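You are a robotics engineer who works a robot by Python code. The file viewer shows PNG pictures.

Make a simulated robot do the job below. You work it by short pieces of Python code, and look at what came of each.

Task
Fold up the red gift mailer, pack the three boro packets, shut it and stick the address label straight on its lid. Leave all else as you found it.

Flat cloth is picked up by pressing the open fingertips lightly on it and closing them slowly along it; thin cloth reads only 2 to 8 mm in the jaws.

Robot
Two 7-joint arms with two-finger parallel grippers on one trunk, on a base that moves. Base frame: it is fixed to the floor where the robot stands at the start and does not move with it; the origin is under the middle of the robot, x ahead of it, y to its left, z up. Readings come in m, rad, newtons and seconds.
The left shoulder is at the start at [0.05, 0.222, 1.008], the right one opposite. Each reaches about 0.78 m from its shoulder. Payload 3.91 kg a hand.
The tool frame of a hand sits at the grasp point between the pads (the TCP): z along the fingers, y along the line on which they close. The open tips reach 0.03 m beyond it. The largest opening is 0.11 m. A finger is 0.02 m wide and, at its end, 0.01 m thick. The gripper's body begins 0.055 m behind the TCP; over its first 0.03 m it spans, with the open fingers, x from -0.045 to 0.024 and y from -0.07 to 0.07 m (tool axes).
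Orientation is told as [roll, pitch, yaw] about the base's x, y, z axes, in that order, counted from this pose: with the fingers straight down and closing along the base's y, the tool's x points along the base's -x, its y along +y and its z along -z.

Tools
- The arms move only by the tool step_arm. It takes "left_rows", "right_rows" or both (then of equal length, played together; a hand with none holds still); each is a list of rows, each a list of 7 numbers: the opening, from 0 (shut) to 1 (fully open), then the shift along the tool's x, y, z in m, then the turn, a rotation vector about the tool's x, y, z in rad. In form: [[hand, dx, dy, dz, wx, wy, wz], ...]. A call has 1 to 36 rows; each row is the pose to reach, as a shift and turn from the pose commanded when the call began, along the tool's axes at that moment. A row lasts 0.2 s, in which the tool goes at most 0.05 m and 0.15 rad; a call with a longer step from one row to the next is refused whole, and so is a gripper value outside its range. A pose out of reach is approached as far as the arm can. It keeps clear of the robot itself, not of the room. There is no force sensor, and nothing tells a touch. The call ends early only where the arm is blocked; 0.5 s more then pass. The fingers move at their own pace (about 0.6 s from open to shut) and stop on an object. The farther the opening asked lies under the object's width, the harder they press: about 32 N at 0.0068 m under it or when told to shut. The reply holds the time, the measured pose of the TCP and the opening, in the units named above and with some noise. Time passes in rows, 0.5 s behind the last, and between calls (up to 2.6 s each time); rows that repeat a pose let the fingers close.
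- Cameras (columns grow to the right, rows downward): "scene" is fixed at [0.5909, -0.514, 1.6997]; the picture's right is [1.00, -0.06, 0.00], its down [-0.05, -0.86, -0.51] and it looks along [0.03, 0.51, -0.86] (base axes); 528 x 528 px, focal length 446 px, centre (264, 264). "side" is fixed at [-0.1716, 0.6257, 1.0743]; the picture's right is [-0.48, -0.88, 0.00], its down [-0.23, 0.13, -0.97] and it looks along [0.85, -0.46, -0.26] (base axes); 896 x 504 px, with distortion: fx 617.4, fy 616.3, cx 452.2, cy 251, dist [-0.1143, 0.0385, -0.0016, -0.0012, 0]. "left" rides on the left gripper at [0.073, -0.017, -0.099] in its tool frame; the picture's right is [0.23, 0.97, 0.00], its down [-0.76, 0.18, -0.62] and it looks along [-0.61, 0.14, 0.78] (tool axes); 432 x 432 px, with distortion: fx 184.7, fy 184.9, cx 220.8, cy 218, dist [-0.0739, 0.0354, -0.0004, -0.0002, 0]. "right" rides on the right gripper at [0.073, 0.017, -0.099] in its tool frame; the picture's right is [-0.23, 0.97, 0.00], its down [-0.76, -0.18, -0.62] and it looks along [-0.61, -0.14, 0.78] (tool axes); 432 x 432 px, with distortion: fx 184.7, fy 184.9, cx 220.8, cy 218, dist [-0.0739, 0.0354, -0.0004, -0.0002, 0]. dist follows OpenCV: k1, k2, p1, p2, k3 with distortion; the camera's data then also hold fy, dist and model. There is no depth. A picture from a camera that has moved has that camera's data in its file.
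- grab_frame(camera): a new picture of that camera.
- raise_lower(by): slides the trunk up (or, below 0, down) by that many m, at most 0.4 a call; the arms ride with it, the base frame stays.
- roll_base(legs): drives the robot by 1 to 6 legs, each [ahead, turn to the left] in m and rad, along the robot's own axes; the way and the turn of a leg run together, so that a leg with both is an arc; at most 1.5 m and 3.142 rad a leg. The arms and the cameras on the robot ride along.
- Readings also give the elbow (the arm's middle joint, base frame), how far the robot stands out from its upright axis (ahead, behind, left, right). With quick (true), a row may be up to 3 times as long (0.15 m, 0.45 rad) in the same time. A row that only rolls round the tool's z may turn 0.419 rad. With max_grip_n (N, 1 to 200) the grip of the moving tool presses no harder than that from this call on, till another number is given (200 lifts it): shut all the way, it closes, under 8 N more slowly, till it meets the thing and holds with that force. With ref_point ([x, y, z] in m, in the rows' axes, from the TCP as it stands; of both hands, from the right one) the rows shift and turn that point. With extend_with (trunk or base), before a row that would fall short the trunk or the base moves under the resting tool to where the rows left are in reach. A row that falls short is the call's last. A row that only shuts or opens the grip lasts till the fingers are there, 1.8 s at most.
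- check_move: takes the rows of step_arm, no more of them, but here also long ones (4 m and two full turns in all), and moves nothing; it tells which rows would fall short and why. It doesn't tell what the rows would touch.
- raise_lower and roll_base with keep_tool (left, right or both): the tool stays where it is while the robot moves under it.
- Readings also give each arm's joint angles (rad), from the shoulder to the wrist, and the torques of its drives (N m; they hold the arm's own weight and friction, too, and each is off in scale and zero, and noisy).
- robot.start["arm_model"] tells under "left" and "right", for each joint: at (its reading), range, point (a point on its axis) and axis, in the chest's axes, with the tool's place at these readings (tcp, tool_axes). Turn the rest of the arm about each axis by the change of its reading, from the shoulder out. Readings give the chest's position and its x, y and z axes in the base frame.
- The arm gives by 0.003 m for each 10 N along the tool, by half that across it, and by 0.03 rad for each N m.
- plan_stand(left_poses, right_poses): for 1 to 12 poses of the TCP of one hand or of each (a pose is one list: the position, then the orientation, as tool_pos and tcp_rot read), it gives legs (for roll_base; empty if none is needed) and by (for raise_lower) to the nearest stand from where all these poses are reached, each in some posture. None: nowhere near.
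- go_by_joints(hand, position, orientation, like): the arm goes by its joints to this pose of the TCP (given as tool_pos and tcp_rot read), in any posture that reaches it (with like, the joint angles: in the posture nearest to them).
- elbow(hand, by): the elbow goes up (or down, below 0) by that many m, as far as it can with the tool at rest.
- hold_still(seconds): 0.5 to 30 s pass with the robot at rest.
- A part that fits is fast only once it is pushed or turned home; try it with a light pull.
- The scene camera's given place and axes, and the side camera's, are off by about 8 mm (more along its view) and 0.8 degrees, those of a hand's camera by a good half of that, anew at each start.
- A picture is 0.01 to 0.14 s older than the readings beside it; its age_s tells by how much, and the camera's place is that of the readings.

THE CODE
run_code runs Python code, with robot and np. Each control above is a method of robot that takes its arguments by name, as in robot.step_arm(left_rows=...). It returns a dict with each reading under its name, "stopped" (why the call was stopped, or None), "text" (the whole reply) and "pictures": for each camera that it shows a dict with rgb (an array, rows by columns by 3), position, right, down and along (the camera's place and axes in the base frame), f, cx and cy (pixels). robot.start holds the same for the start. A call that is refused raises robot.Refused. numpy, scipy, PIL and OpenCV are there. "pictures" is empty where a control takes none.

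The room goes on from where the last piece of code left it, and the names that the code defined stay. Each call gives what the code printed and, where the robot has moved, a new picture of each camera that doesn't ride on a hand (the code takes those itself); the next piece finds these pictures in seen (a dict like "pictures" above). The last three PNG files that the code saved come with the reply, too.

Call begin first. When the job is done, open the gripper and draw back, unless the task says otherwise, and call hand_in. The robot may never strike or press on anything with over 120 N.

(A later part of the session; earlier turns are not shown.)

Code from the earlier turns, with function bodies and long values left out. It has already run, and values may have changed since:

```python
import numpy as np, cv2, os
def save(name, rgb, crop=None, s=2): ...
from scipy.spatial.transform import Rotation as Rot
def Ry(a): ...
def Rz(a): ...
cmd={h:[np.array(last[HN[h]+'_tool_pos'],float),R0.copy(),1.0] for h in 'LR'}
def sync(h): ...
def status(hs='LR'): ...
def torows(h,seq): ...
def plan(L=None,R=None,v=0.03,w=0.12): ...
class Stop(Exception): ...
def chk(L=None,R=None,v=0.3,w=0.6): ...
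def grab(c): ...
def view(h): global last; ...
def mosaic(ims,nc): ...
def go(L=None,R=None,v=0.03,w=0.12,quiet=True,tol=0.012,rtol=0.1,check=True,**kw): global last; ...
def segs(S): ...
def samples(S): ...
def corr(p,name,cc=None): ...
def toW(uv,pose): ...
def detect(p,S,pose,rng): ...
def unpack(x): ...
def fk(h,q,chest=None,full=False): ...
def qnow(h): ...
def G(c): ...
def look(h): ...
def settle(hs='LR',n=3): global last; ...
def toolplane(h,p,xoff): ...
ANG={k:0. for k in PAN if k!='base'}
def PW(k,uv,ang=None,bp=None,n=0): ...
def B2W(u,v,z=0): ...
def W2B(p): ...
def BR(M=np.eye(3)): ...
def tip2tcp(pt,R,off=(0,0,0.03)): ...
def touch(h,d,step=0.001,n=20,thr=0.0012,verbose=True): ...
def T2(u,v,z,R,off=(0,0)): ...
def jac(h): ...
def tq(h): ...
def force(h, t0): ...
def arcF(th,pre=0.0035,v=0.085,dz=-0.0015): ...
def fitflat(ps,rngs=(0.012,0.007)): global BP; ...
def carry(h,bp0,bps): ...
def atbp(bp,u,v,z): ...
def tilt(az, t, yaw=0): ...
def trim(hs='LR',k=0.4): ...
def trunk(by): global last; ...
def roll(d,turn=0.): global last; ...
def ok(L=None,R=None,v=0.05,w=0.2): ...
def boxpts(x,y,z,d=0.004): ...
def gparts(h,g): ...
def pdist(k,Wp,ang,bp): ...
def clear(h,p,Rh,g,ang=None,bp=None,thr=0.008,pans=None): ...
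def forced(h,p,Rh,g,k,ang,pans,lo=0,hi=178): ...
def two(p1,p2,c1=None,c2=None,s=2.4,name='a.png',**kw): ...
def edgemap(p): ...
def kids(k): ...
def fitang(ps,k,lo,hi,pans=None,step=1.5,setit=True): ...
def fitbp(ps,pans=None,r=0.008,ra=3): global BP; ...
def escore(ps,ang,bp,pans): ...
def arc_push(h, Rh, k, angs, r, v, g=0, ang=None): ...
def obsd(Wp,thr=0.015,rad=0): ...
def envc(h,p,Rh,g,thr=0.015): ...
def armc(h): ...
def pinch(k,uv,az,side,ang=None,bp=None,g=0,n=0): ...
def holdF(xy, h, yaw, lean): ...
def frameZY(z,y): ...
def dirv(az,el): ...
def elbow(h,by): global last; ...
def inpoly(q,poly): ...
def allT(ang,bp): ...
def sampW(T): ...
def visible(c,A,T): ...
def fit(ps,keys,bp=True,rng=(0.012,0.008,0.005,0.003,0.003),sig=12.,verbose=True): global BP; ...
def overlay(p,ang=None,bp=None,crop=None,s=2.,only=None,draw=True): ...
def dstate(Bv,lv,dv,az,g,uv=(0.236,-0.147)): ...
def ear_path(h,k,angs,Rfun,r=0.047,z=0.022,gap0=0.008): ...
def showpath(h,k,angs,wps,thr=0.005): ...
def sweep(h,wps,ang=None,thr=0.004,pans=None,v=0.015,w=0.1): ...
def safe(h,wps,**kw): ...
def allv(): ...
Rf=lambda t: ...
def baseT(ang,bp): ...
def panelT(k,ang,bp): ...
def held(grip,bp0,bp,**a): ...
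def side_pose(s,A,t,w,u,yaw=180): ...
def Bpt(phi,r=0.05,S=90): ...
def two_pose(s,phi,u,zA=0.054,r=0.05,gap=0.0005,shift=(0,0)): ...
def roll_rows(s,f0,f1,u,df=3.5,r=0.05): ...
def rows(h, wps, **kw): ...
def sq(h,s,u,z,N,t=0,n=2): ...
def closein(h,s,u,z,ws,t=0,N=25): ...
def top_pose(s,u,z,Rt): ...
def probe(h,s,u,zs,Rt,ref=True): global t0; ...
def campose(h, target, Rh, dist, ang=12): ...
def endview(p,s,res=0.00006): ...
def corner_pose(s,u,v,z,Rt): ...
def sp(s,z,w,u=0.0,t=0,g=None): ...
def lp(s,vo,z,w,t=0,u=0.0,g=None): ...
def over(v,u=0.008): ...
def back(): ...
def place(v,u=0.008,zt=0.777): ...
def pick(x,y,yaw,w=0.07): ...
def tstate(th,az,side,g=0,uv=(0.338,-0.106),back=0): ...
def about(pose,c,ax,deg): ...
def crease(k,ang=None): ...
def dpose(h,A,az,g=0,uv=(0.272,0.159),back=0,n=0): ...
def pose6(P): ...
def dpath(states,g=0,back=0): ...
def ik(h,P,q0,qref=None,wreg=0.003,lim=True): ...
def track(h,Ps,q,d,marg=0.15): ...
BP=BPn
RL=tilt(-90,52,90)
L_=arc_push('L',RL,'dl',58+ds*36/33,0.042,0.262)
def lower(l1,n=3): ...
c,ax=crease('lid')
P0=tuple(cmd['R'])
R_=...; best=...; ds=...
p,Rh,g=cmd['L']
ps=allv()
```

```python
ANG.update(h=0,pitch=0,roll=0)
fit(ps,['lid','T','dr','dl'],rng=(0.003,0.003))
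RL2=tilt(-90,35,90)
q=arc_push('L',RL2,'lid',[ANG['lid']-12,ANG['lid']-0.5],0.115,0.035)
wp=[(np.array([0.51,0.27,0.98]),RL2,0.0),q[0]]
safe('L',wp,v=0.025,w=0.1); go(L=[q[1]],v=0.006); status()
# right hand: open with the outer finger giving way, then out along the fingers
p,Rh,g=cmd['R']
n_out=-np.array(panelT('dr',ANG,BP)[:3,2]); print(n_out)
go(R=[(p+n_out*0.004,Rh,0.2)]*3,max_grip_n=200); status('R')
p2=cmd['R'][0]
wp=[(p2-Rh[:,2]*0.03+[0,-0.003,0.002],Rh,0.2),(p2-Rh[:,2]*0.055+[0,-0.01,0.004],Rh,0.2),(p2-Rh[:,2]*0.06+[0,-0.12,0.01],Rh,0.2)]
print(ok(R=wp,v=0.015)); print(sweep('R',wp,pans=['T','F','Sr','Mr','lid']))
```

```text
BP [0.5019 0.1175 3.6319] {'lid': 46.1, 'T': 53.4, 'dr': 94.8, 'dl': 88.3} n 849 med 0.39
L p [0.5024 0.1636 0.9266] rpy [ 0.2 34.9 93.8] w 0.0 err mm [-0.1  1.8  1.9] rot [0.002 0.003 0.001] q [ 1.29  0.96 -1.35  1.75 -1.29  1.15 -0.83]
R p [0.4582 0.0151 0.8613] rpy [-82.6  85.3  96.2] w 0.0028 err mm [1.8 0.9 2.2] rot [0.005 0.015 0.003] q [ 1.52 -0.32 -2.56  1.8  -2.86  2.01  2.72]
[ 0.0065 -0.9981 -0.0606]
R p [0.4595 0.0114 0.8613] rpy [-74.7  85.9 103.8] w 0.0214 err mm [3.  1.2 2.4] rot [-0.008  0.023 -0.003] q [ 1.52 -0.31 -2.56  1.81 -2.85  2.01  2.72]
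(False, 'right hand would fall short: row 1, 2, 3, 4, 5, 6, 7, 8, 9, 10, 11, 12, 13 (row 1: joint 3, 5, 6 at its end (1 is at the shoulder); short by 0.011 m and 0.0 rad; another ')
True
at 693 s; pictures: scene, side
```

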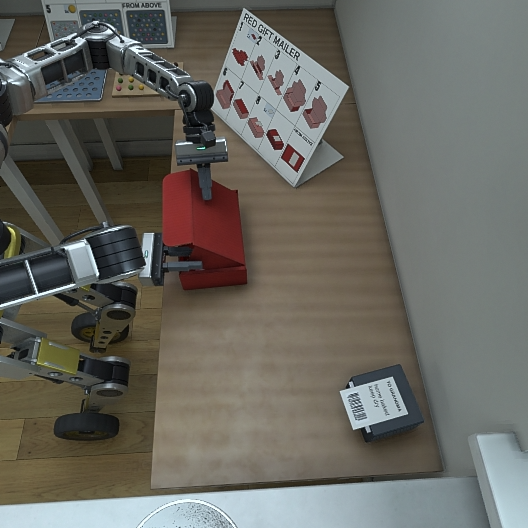

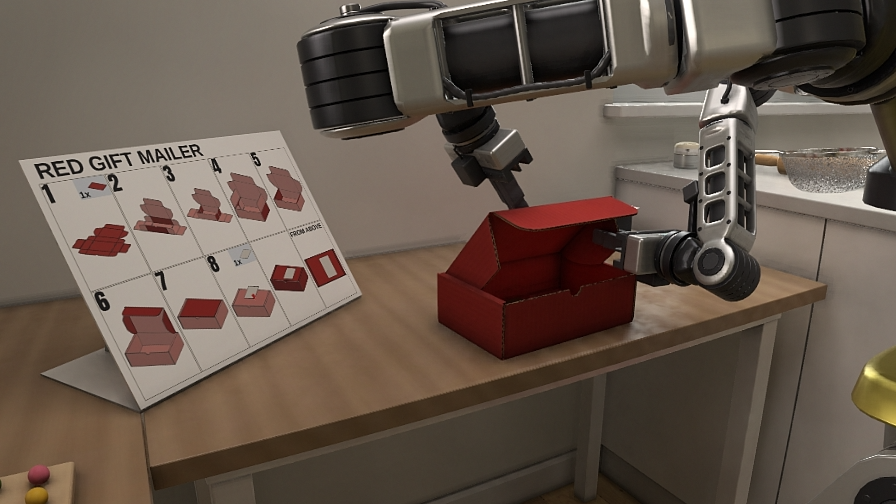

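```python
go(R=[(None,None,0.26)]*2,check=False)
last=robot.roll_base(legs=[[-0.065,0]],keep_tool='left'); print(last['stopped'],last['robot x, y, heading']); settle(n=2); status()
ANG.update(dr=88)
ps=allv(); fit(ps,['lid','T','dr','dl'],sig=6)
save('b.png',np.hstack([overlay(ps[2],s=2),overlay(ps[3],s=2)]),None,1)
```

```text
None [-0.0178, 0.0014, 0.008]
L p [0.5022 0.1619 0.9269] rpy [ 0.1 34.9 93.8] w 0.0 err mm [0. 0. 0.] rot [ 0.001 -0.     0.001] q [ 1.32  0.78 -1.33  1.42 -1.26  1.24 -0.98]
R p [0.3933 0.0108 0.8606] rpy [-74.7  85.8 103.7] w 0.0287 err mm [-0.   0.1  0. ] rot [-0.  0.  0.] q [ 1.52 -0.31 -2.56  1.81 -2.85  2.01  2.72]
BP [0.4982 0.1186 4.0775] {'lid': 44.0, 'T': 54.0, 'dr': 87.7, 'dl': 90.1} n 903 med 0.32
at 697 s; pictures: scene, side, b.png
```

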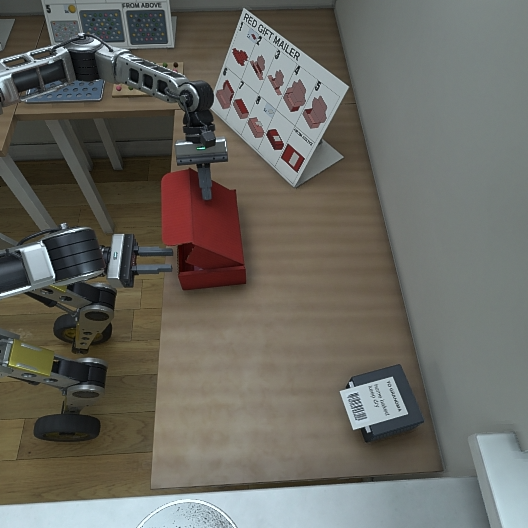

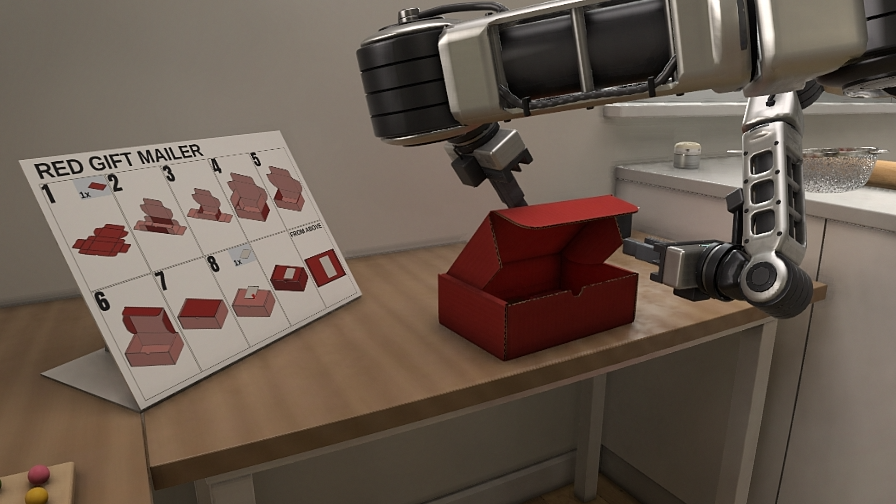

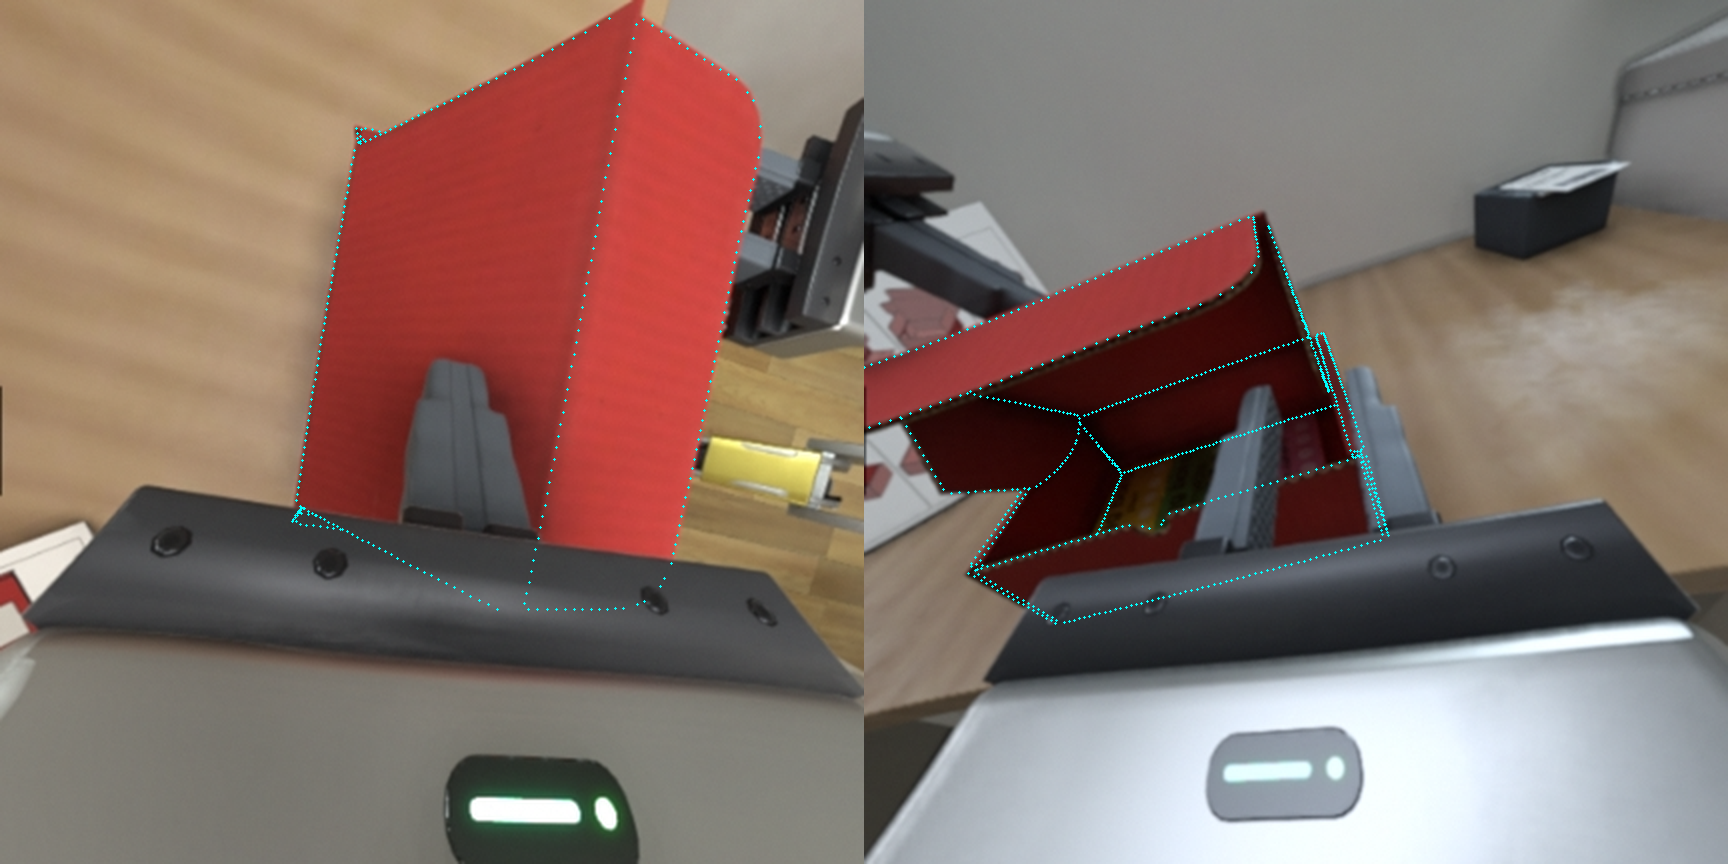

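```python
p,Rh,g=cmd['R']
w1=(p+[0.012,-0.04,0.004],Rh,0.26)
w2=(np.array([0.42,-0.10,0.875]),Ry(8)@Rh,0.26)
w3=(np.array([0.43,-0.13,0.93]),tilt(0,50,-180),0.5)
w4=(np.array([0.43,-0.10,0.98]),tilt(60,22,-120),0.7)
for k in range(1,5): print(k,ok(R=[w1,w2,w3,w4][:k],v=0.02))
print(sweep('R',[w1,w2,w3,w4]))
```

```text
1 (False, 'right hand would fall short: row 2, 3 (row 2: joint 3, 5, 6 at its end (1 is at the shoulder); short by 0.015 m and 0.0 rad; another posture of the arm reaches the last p')
2 (False, 'right hand would fall short: row 2, 3, 4, 5, 6, 7 (row 2: joint 3, 5, 6 at its end (1 is at the shoulder); short by 0.015 m and 0.0 rad; another posture of the arm reache')
3 (False, 'right hand would fall short: row 2, 3, 4, 5, 6, 7, 8, 9 (row 2: joint 3, 5, 6 at its end (1 is at the shoulder); short by 0.015 m and 0.0 rad; another posture of the arm ')
4 (False, 'right hand would fall short: row 2, 3, 4, 5, 6, 7, 8, 9 (row 2: joint 3, 5, 6 at its end (1 is at the shoulder); short by 0.015 m and 0.0 rad; another posture of the arm ')
True
at 697 s; pictures: scene, side
```

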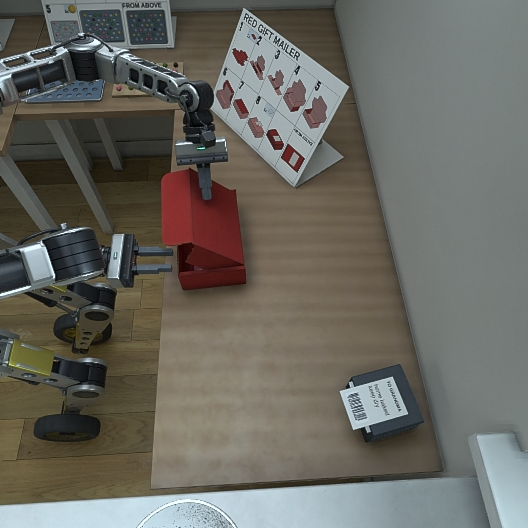

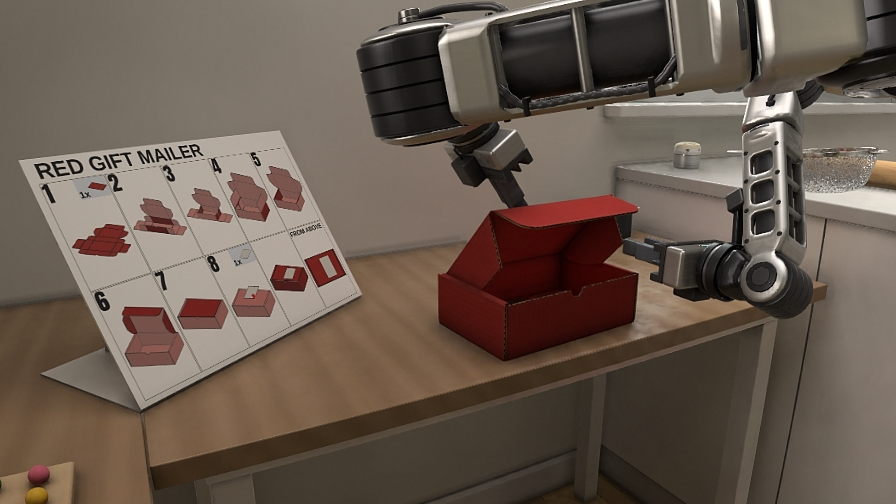

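```python
w0=(p+[0.0,-0.005,0.003],Ry(10)@Rh,0.26)
w1=(p+[0.0,-0.045,0.008],Ry(20)@Rh,0.26)
w2=(np.array([0.41,-0.10,0.89]),Ry(32)@Rh,0.26)
W=[w0,w1,w2,w3,w4]
print(ok(R=W,v=0.02)); 
safe('R',W,v=0.02,w=0.1); status(); print(armc('R'))
```

```text
(True, 'every row is in reach')
L p [0.5021 0.1618 0.927 ] rpy [ 0.2 35.  93.8] w 0.0 err mm [-0.1 -0.1  0.1] rot [-0.002  0.001 -0.   ] q [ 1.32  0.78 -1.34  1.42 -1.26  1.23 -0.98]
R p [ 0.4288 -0.1004  0.9806] rpy [  -0.1   22.1 -115.6] w 0.0775 err mm [-1.2 -0.4  0.6] rot [0.002 0.001 0.007] q [ 2.03  0.71 -2.05  1.9  -1.27  0.93 -0.06]
('elbow', array([ 0.25 , -0.402,  1.226]), [])
at 702 s; pictures: scene, side
```

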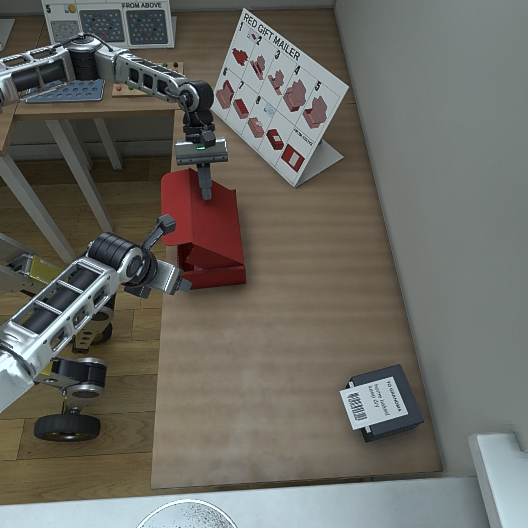

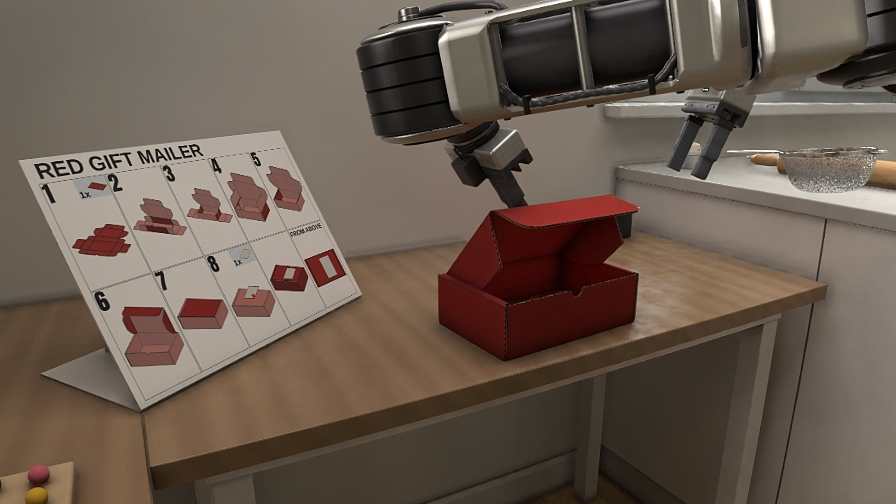

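```python
go(L=arc_push('L',RL2,'lid',np.linspace(48,62,4),0.12,0.03),v=0.006); status('L')
ANG['lid']=61
ps=allv(); fit(ps,['lid','T','dr','dl'],sig=8)
go(L=arc_push('L',RL2,'lid',np.linspace(ANG['lid']-4,42,4),0.12,0.03),v=0.008); last=robot.hold_still(seconds=2)
ANG['lid']=48
ps=allv(); fit(ps,['lid','T','dr','dl'],sig=12)
save('b.png',np.hstack([overlay(ps[2],s=2),overlay(ps[1],crop=(400,140,688,428),s=3)]),None,1)
```

```text
L p [0.4736 0.1569 0.9008] rpy [ 0.2 35.  93.7] w 0.0 err mm [-1.1  0.3  0. ] rot [-0.     0.003 -0.   ] q [ 1.25  0.85 -1.35  1.55 -1.3   1.15 -0.93]
BP [0.4896 0.1163 3.9199] {'lid': 60.4, 'T': 53.7, 'dr': 89.0, 'dl': 93.0} n 672 med 0.28
BP [0.4871 0.1159 4.4063] {'lid': 49.3, 'T': 53.6, 'dr': 88.9, 'dl': 91.9} n 753 med 0.27
at 709 s; pictures: scene, side, b.png
```

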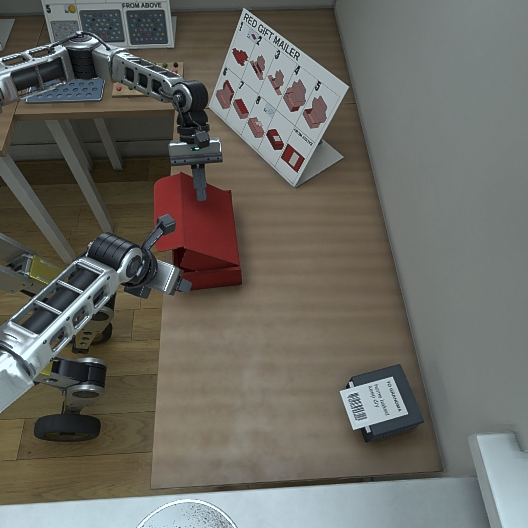

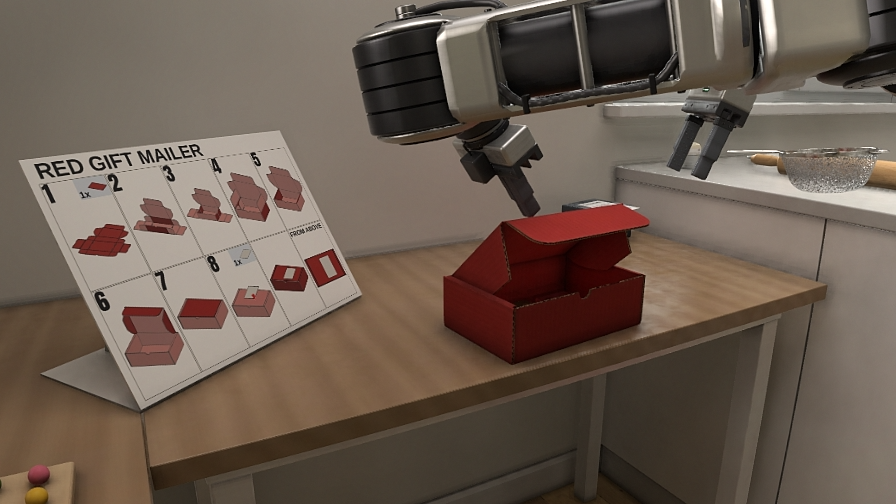

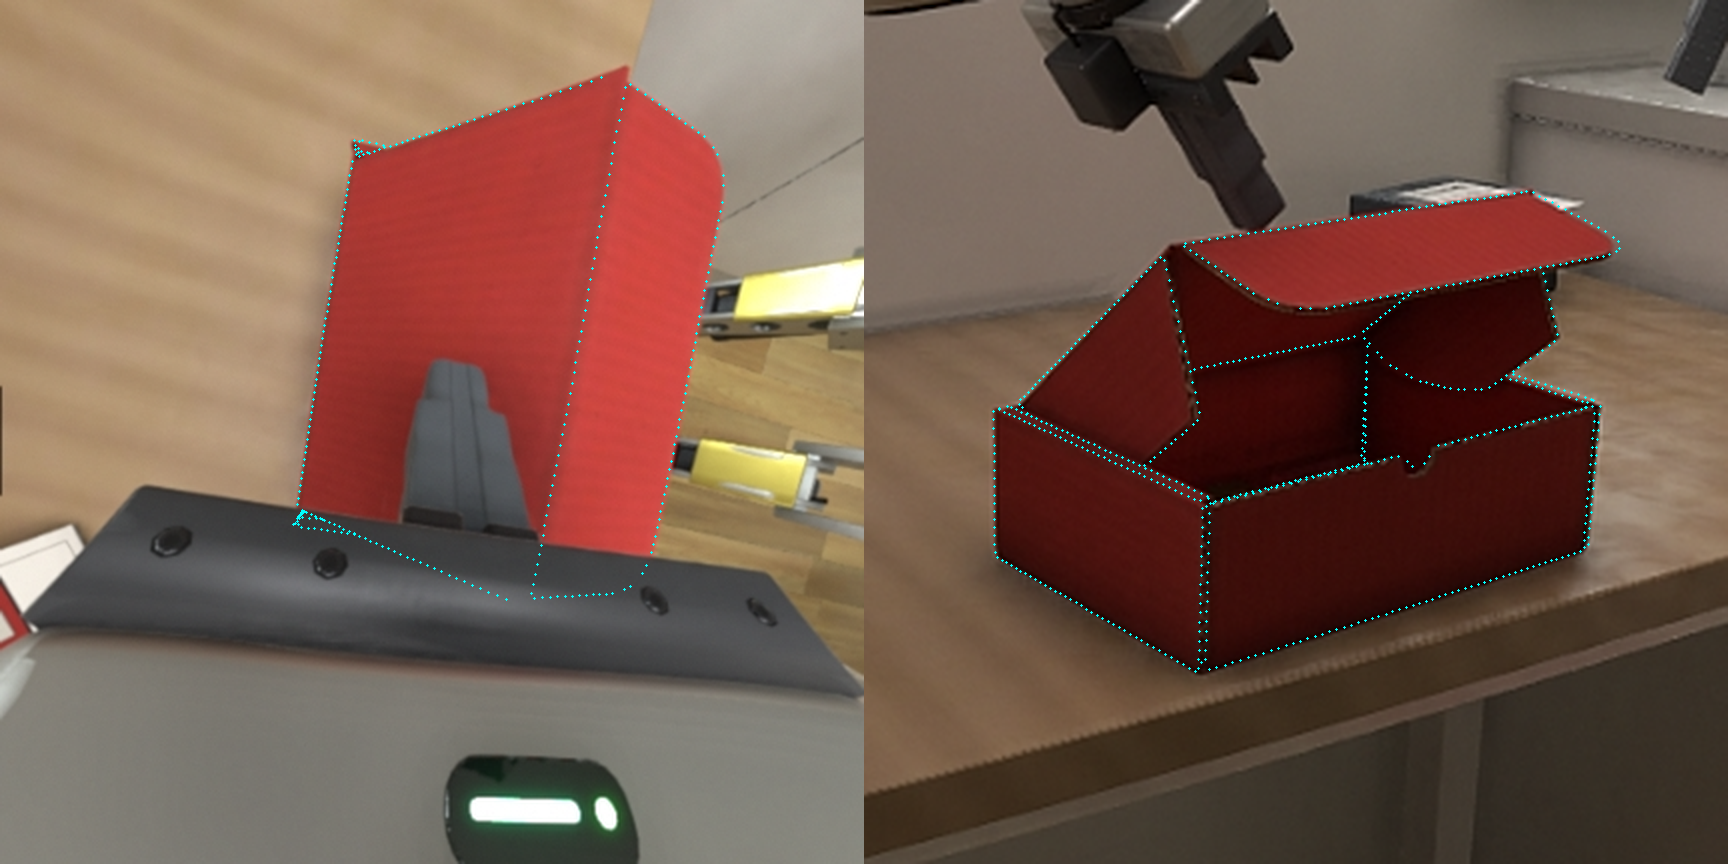

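```python
go(L=[(cmd['L'][0]+[0.02,0.02,0.04],RL2,0)],v=0.02)
last=robot.roll_base(legs=[[0.05,0]],keep_tool='both'); print(last['stopped'],last['robot x, y, heading']); settle(n=2)
RA=tilt(0,0,180)
wp=[(B2W(0.10,0.05,0.21),tilt(-90,15,140),0.6),(B2W(0.105,0.02,0.16),RA,0.8),(B2W(0.10,0.02,0.07),RA,0.8)]
print(ok(L=wp)); safe('L',wp,v=0.03,w=0.12); status('L'); print(armc('L'))
def vblock(lid,th,w=0.06,d2=0.04,v=0.0,gap1=0.001,gap2=0.0):
    A=dict(ANG,lid=lid,T=th)
    P2=PW('T',[(0.2997+d2,v)],A,n=-0.00125-gap2)[0]
    from scipy.optimize import brentq
    f=lambda d1: np.linalg.norm(PW('lid',[(0.2997-d1,v)],A,n=-0.00125-gap1)[0]-P2)-w
    d1=brentq(f,0.005,0.13); P1=PW('lid',[(0.2997-d1,v)],A,n=-0.00125-gap1)[0]
    y=(P1-P2)/w; x=Rz(BP[2])@np.array([0,1.,0]); z=np.cross(x,y)
    return ((P1+P2)/2-0.03*z,np.c_[x,y,z],w/0.11)
for lid,th in ((ANG['lid'],ANG['T']),(59,70),(59,106),(63,106),(69,106)):
    P=vblock(lid,th); A=dict(ANG,lid=lid,T=th)
    print(lid,th,P[0].round(3),P[1][:,2].round(2),'tip',np.round(W2B(PW('T',[(0.3662,0)],A,n=-0.00125)[0]),4),clear('R',*P,ang=A,pans=['F'],thr=0.02))
print('wall top',np.round(W2B(PW('F',[(-0.1492,0.05)],n=0.00125)[0]),4))
```

```text
None [0.0317, -0.0007, -0.001]
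(True, 'every row is in reach')
L p [0.586  0.1438 0.8107] rpy [   0.1   -0.2 -175.6] w 0.0882 err mm [ 0.7  0.3 -0.5] rot [-0.002  0.003  0.001] q [ 1.36  0.36 -1.64  1.05 -1.66  1.35  0.78]
('elbow', array([0.36 , 0.311, 1.068]), [])
49.3201726101838 53.580546631987396 [0.442 0.112 0.929] [-0.1  -0.01 -0.99] tip [-0.1042  0.      0.1548] []
59 70 [0.426 0.111 0.9  ] [ 0.19  0.01 -0.98] tip [-0.1058  0.      0.107 ] []
59 106 [0.445 0.113 0.887] [ 0.22  0.02 -0.97] tip [-0.0715 -0.      0.0844] []
63 106 [0.44  0.112 0.879] [ 0.29  0.02 -0.96] tip [-0.0719  0.      0.0741] []
69 106 [0.434 0.112 0.866] [ 0.39  0.03 -0.92] tip [-0.0712  0.      0.0587] ['f-/F 7.6']
wall top [-0.0754  0.05    0.0725]
at 717 s; pictures: scene, side
```

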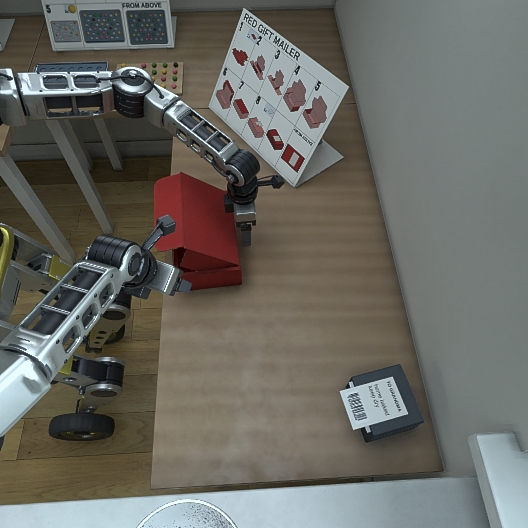

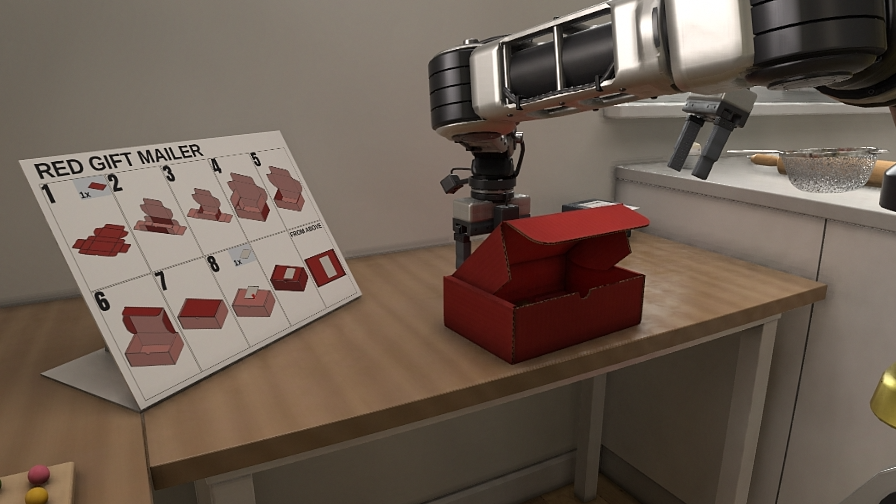

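```python
go(L=[(B2W(0.097,0.032,0.07),RA,0.8)],v=0.01)
def vb(lid,th,lean=25,v=-0.002,**kw):
    P=vblock(lid,th,v=v,**kw); tip=P[0]+0.03*P[1][:,2]
    M=Rot.from_rotvec(P[1][:,1]*np.radians(lean)).as_matrix(); Rh=M@P[1]
    return (tip-Rh@np.array([-0.010,0,0.03]),Rh,P[2])
P=vb(ANG['lid'],ANG['T']); print(P[1].round(2))
def armgap(P):
    _,_,pts,_=fk('L',qnow('L'),full=True); A=np.r_[np.linspace(pts[1],pts[3],15),np.linspace(pts[3],pts[5],15),np.linspace(pts[5],cmd['L'][0],10)]
    return {n:round(float(np.linalg.norm((q@P[1].T+P[0])[::5,None]-A[None],axis=2).min()),3) for n,q in gparts('R',0.5).items()}
print(armgap(P),armgap(vb(59,106)))
up=(P[0]+[0,-0.005,0.025],P[1],P[2])
wp=[(P[0]+[-0.0,-0.08,0.06],P[1],P[2]),up]
print(ok(R=wp+[P,vb(59,70),vb(59,106),vb(69,106)]))
safe('R',wp,v=0.025,w=0.1); status()
ps=allv(); fit(ps,['lid','T','F'],sig=5)
save('b.png',np.hstack([overlay(ps[3],s=2),overlay(ps[1],crop=(400,140,688,428),s=3)]),None,1)
```

```text
[[-0.03  0.99 -0.12]
 [ 0.91  0.08  0.41]
 [ 0.42 -0.1  -0.9 ]]
{'f+': 0.106, 'f-': 0.151, 'body': 0.08, 'wrist': 0.108, 'cam': 0.052} {'f+': 0.1, 'f-': 0.163, 'body': 0.098, 'wrist': 0.128, 'cam': 0.07}
(True, 'every row is in reach')
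L p [0.5821 0.1533 0.8114] rpy [   0.1   -0.2 -175.6] w 0.0882 err mm [ 0.7 -2.   0.2] rot [-0.002  0.003  0.001] q [ 1.36  0.4  -1.64  1.09 -1.67  1.35  0.78]
R p [0.4431 0.1004 0.9576] rpy [ -6.6  24.8 -88.4] w 0.0605 err mm [ 0.9 -1.4  2.1] rot [-0.001  0.004  0.   ] q [ 1.79  0.14 -1.85  1.5  -1.05  0.98 -0.44]
BP [0.4869 0.1162 4.5678] {'lid': 49.1, 'T': 54.6, 'F': 91.3} n 656 med 0.3
at 720 s; pictures: scene, side, b.png
```

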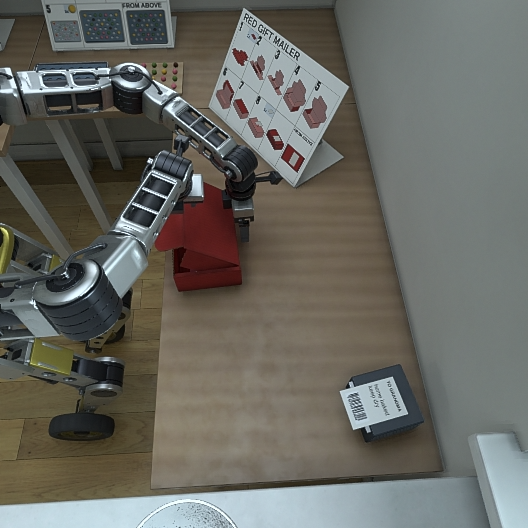

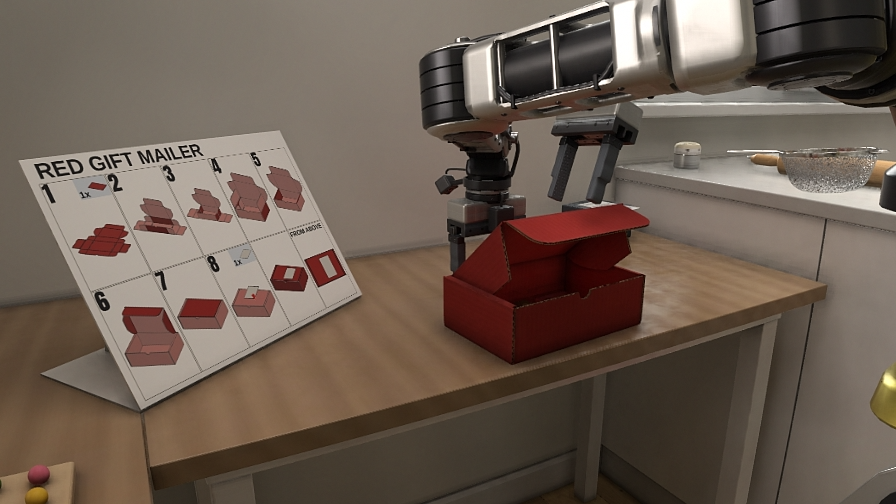

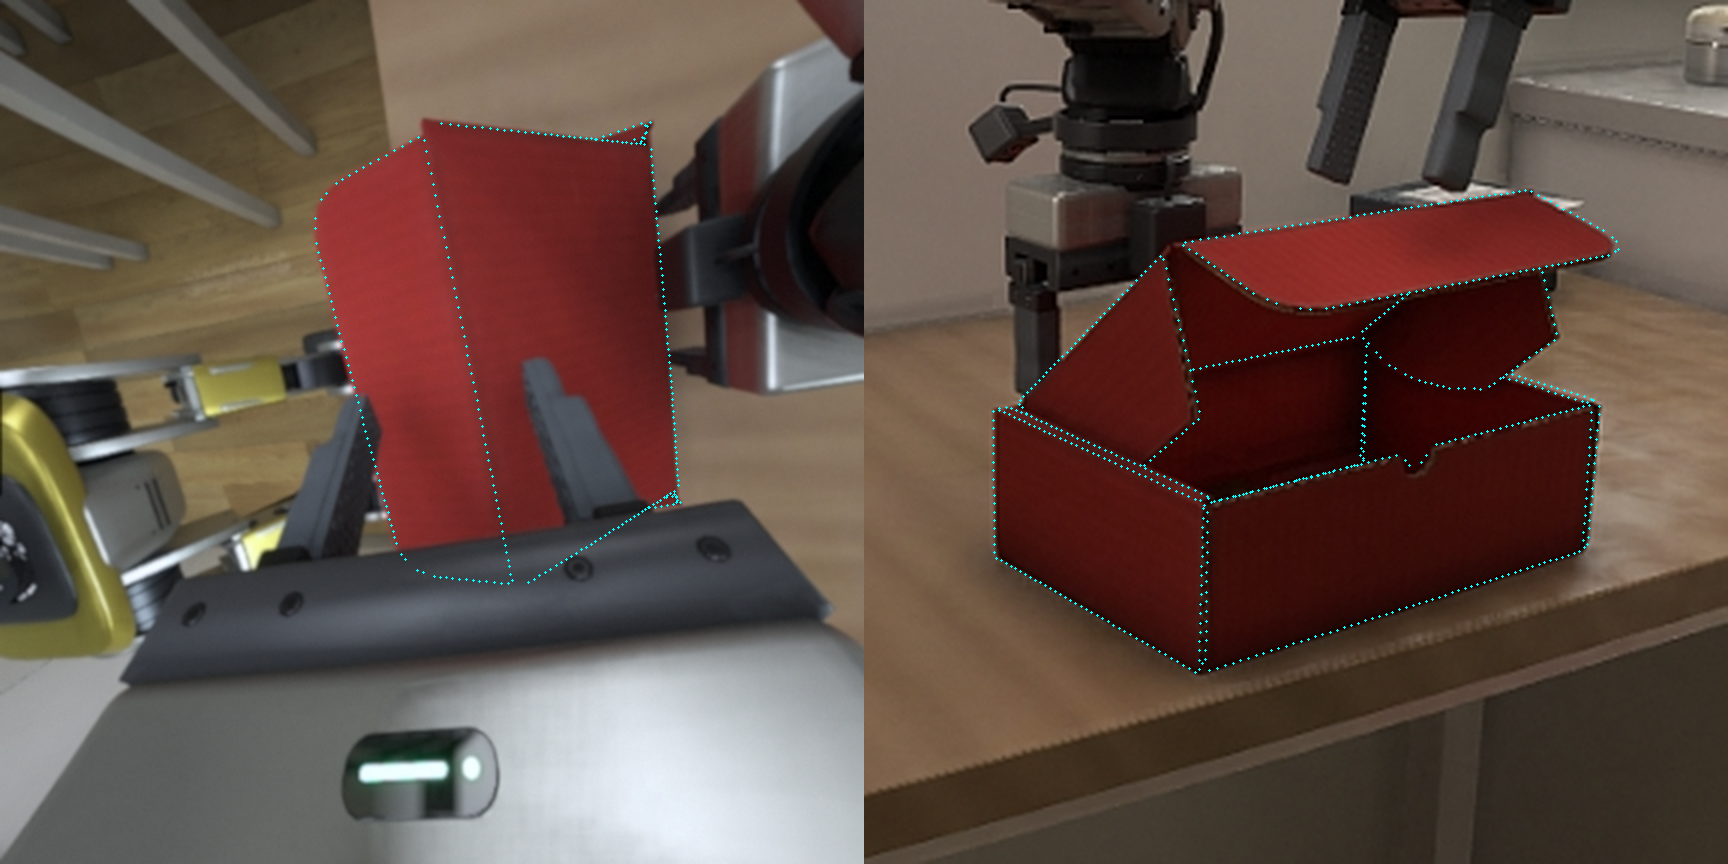

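```python
ANG['F']=90.5
go(L=[(B2W(0.0892,0.034,0.07),tilt(0,0,180),0.8)],v=0.004)
go(R=[vb(49.1,54.6,gap1=0.002,gap2=0.001)],v=0.008)
go(R=[vb(l,t) for l,t in ((52,59),(54.5,66),(56,75),(57,85))],v=0.005,w=0.04); status()
ANG.update(lid=57,T=85)
ps=allv(); fit(ps,['lid','T','F'],sig=8)
save('b.png',np.hstack([overlay(ps[3],s=2),overlay(ps[1],crop=(400,140,688,428),s=3)]),None,1)
```

```text
L p [0.5742 0.1571 0.8115] rpy [   0.1   -0.1 -175.4] w 0.0882 err mm [ 1.  -0.1  0.3] rot [-0.002  0.001 -0.   ] q [ 1.38  0.43 -1.68  1.15 -1.65  1.33  0.81]
R p [0.4321 0.1076 0.9017] rpy [ 13.   24.4 -79.9] w 0.0609 err mm [-1.8  1.2  1.5] rot [-0.001  0.006  0.002] q [ 1.9   0.07 -2.1   1.73 -1.51  0.58 -0.04]
BP [0.4901 0.117  4.5526] {'lid': 57.5, 'T': 78.0, 'F': 89.4} n 598 med 0.38
at 726 s; pictures: scene, side, b.png
```

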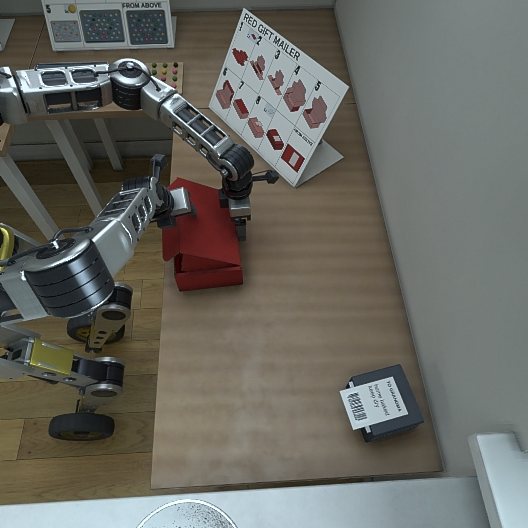

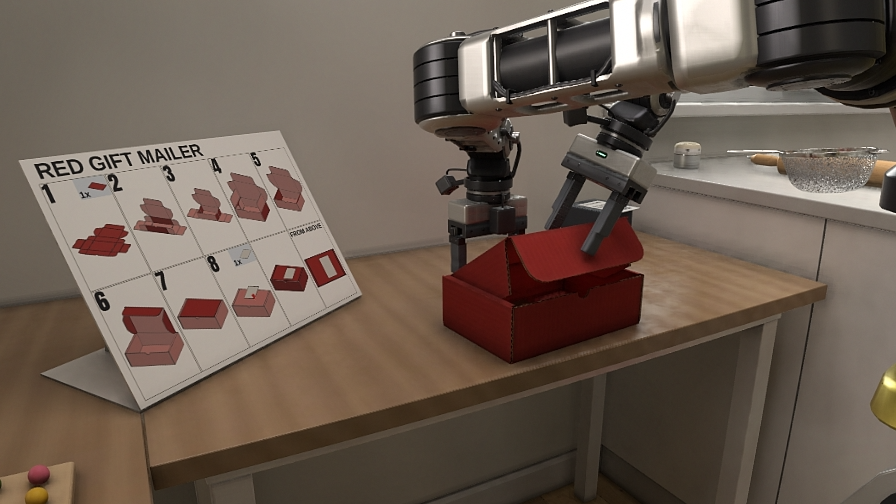

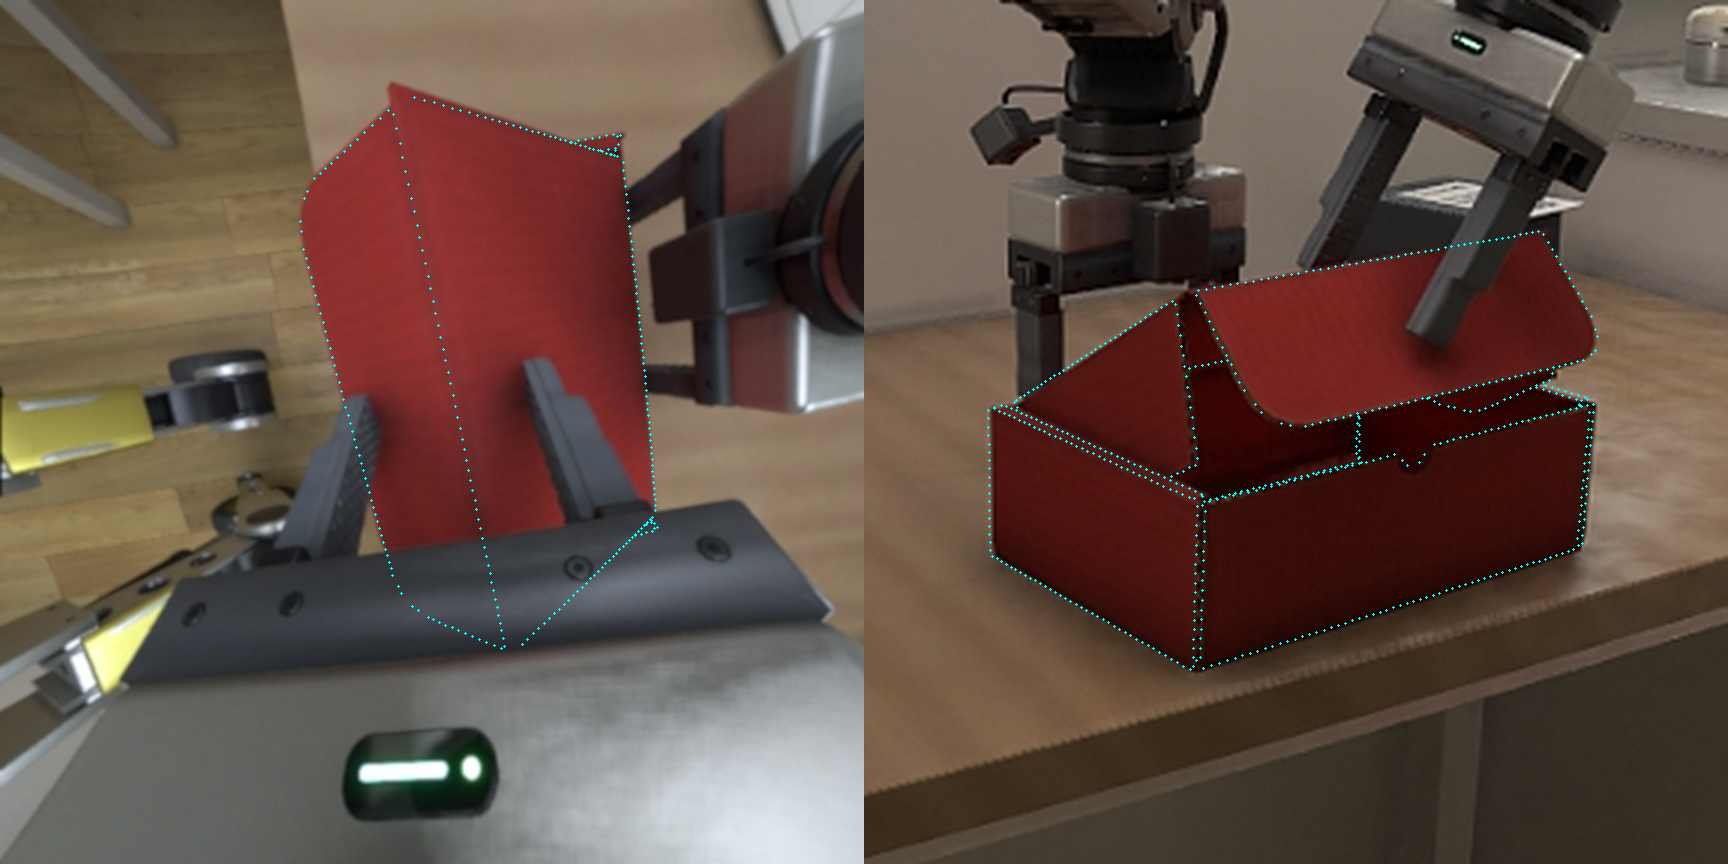

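```python
ANG['F']=90
go(R=[vb(l,t) for l,t in ((57.5,86),(58,94),(58.3,101),(58.5,106))],v=0.004,w=0.04); status()
ANG.update(lid=58.5,T=103)
ps=allv(); fit(ps,['lid','T','F'],sig=6)
print('tip',np.round(W2B(PW('T',[(0.3662,0)],n=-0.00125)[0]),4),'wall',np.round(W2B(PW('F',[(-0.1492,0.05)],n=0.00125)[0]),4))
save('b.png',np.hstack([overlay(ps[3],s=2),overlay(ps[1],crop=(400,140,688,428),s=3)]),None,1)
save('a.png',ps[1]['rgb'],(440,200,660,370),6)
```

```text
L p [0.5743 0.1571 0.8115] rpy [   0.1   -0.1 -175.4] w 0.0882 err mm [ 1.1 -0.1  0.3] rot [-0.002  0.001 -0.   ] q [ 1.38  0.43 -1.68  1.15 -1.65  1.33  0.81]
R p [0.4473 0.1078 0.8917] rpy [ 13.5  24.2 -79.7] w 0.061 err mm [-1.3 -0.2  2. ] rot [-0.003  0.002  0.002] q [ 1.86  0.06 -2.11  1.67 -1.5   0.58 -0.1 ]
BP [0.4899 0.1168 4.6797] {'lid': 58.1, 'T': 100.3, 'F': 88.4} n 661 med 0.41
tip [-0.0775  0.      0.0888] wall [-0.0774  0.05    0.0725]
at 727 s; pictures: scene, side, b.png, a.png
```

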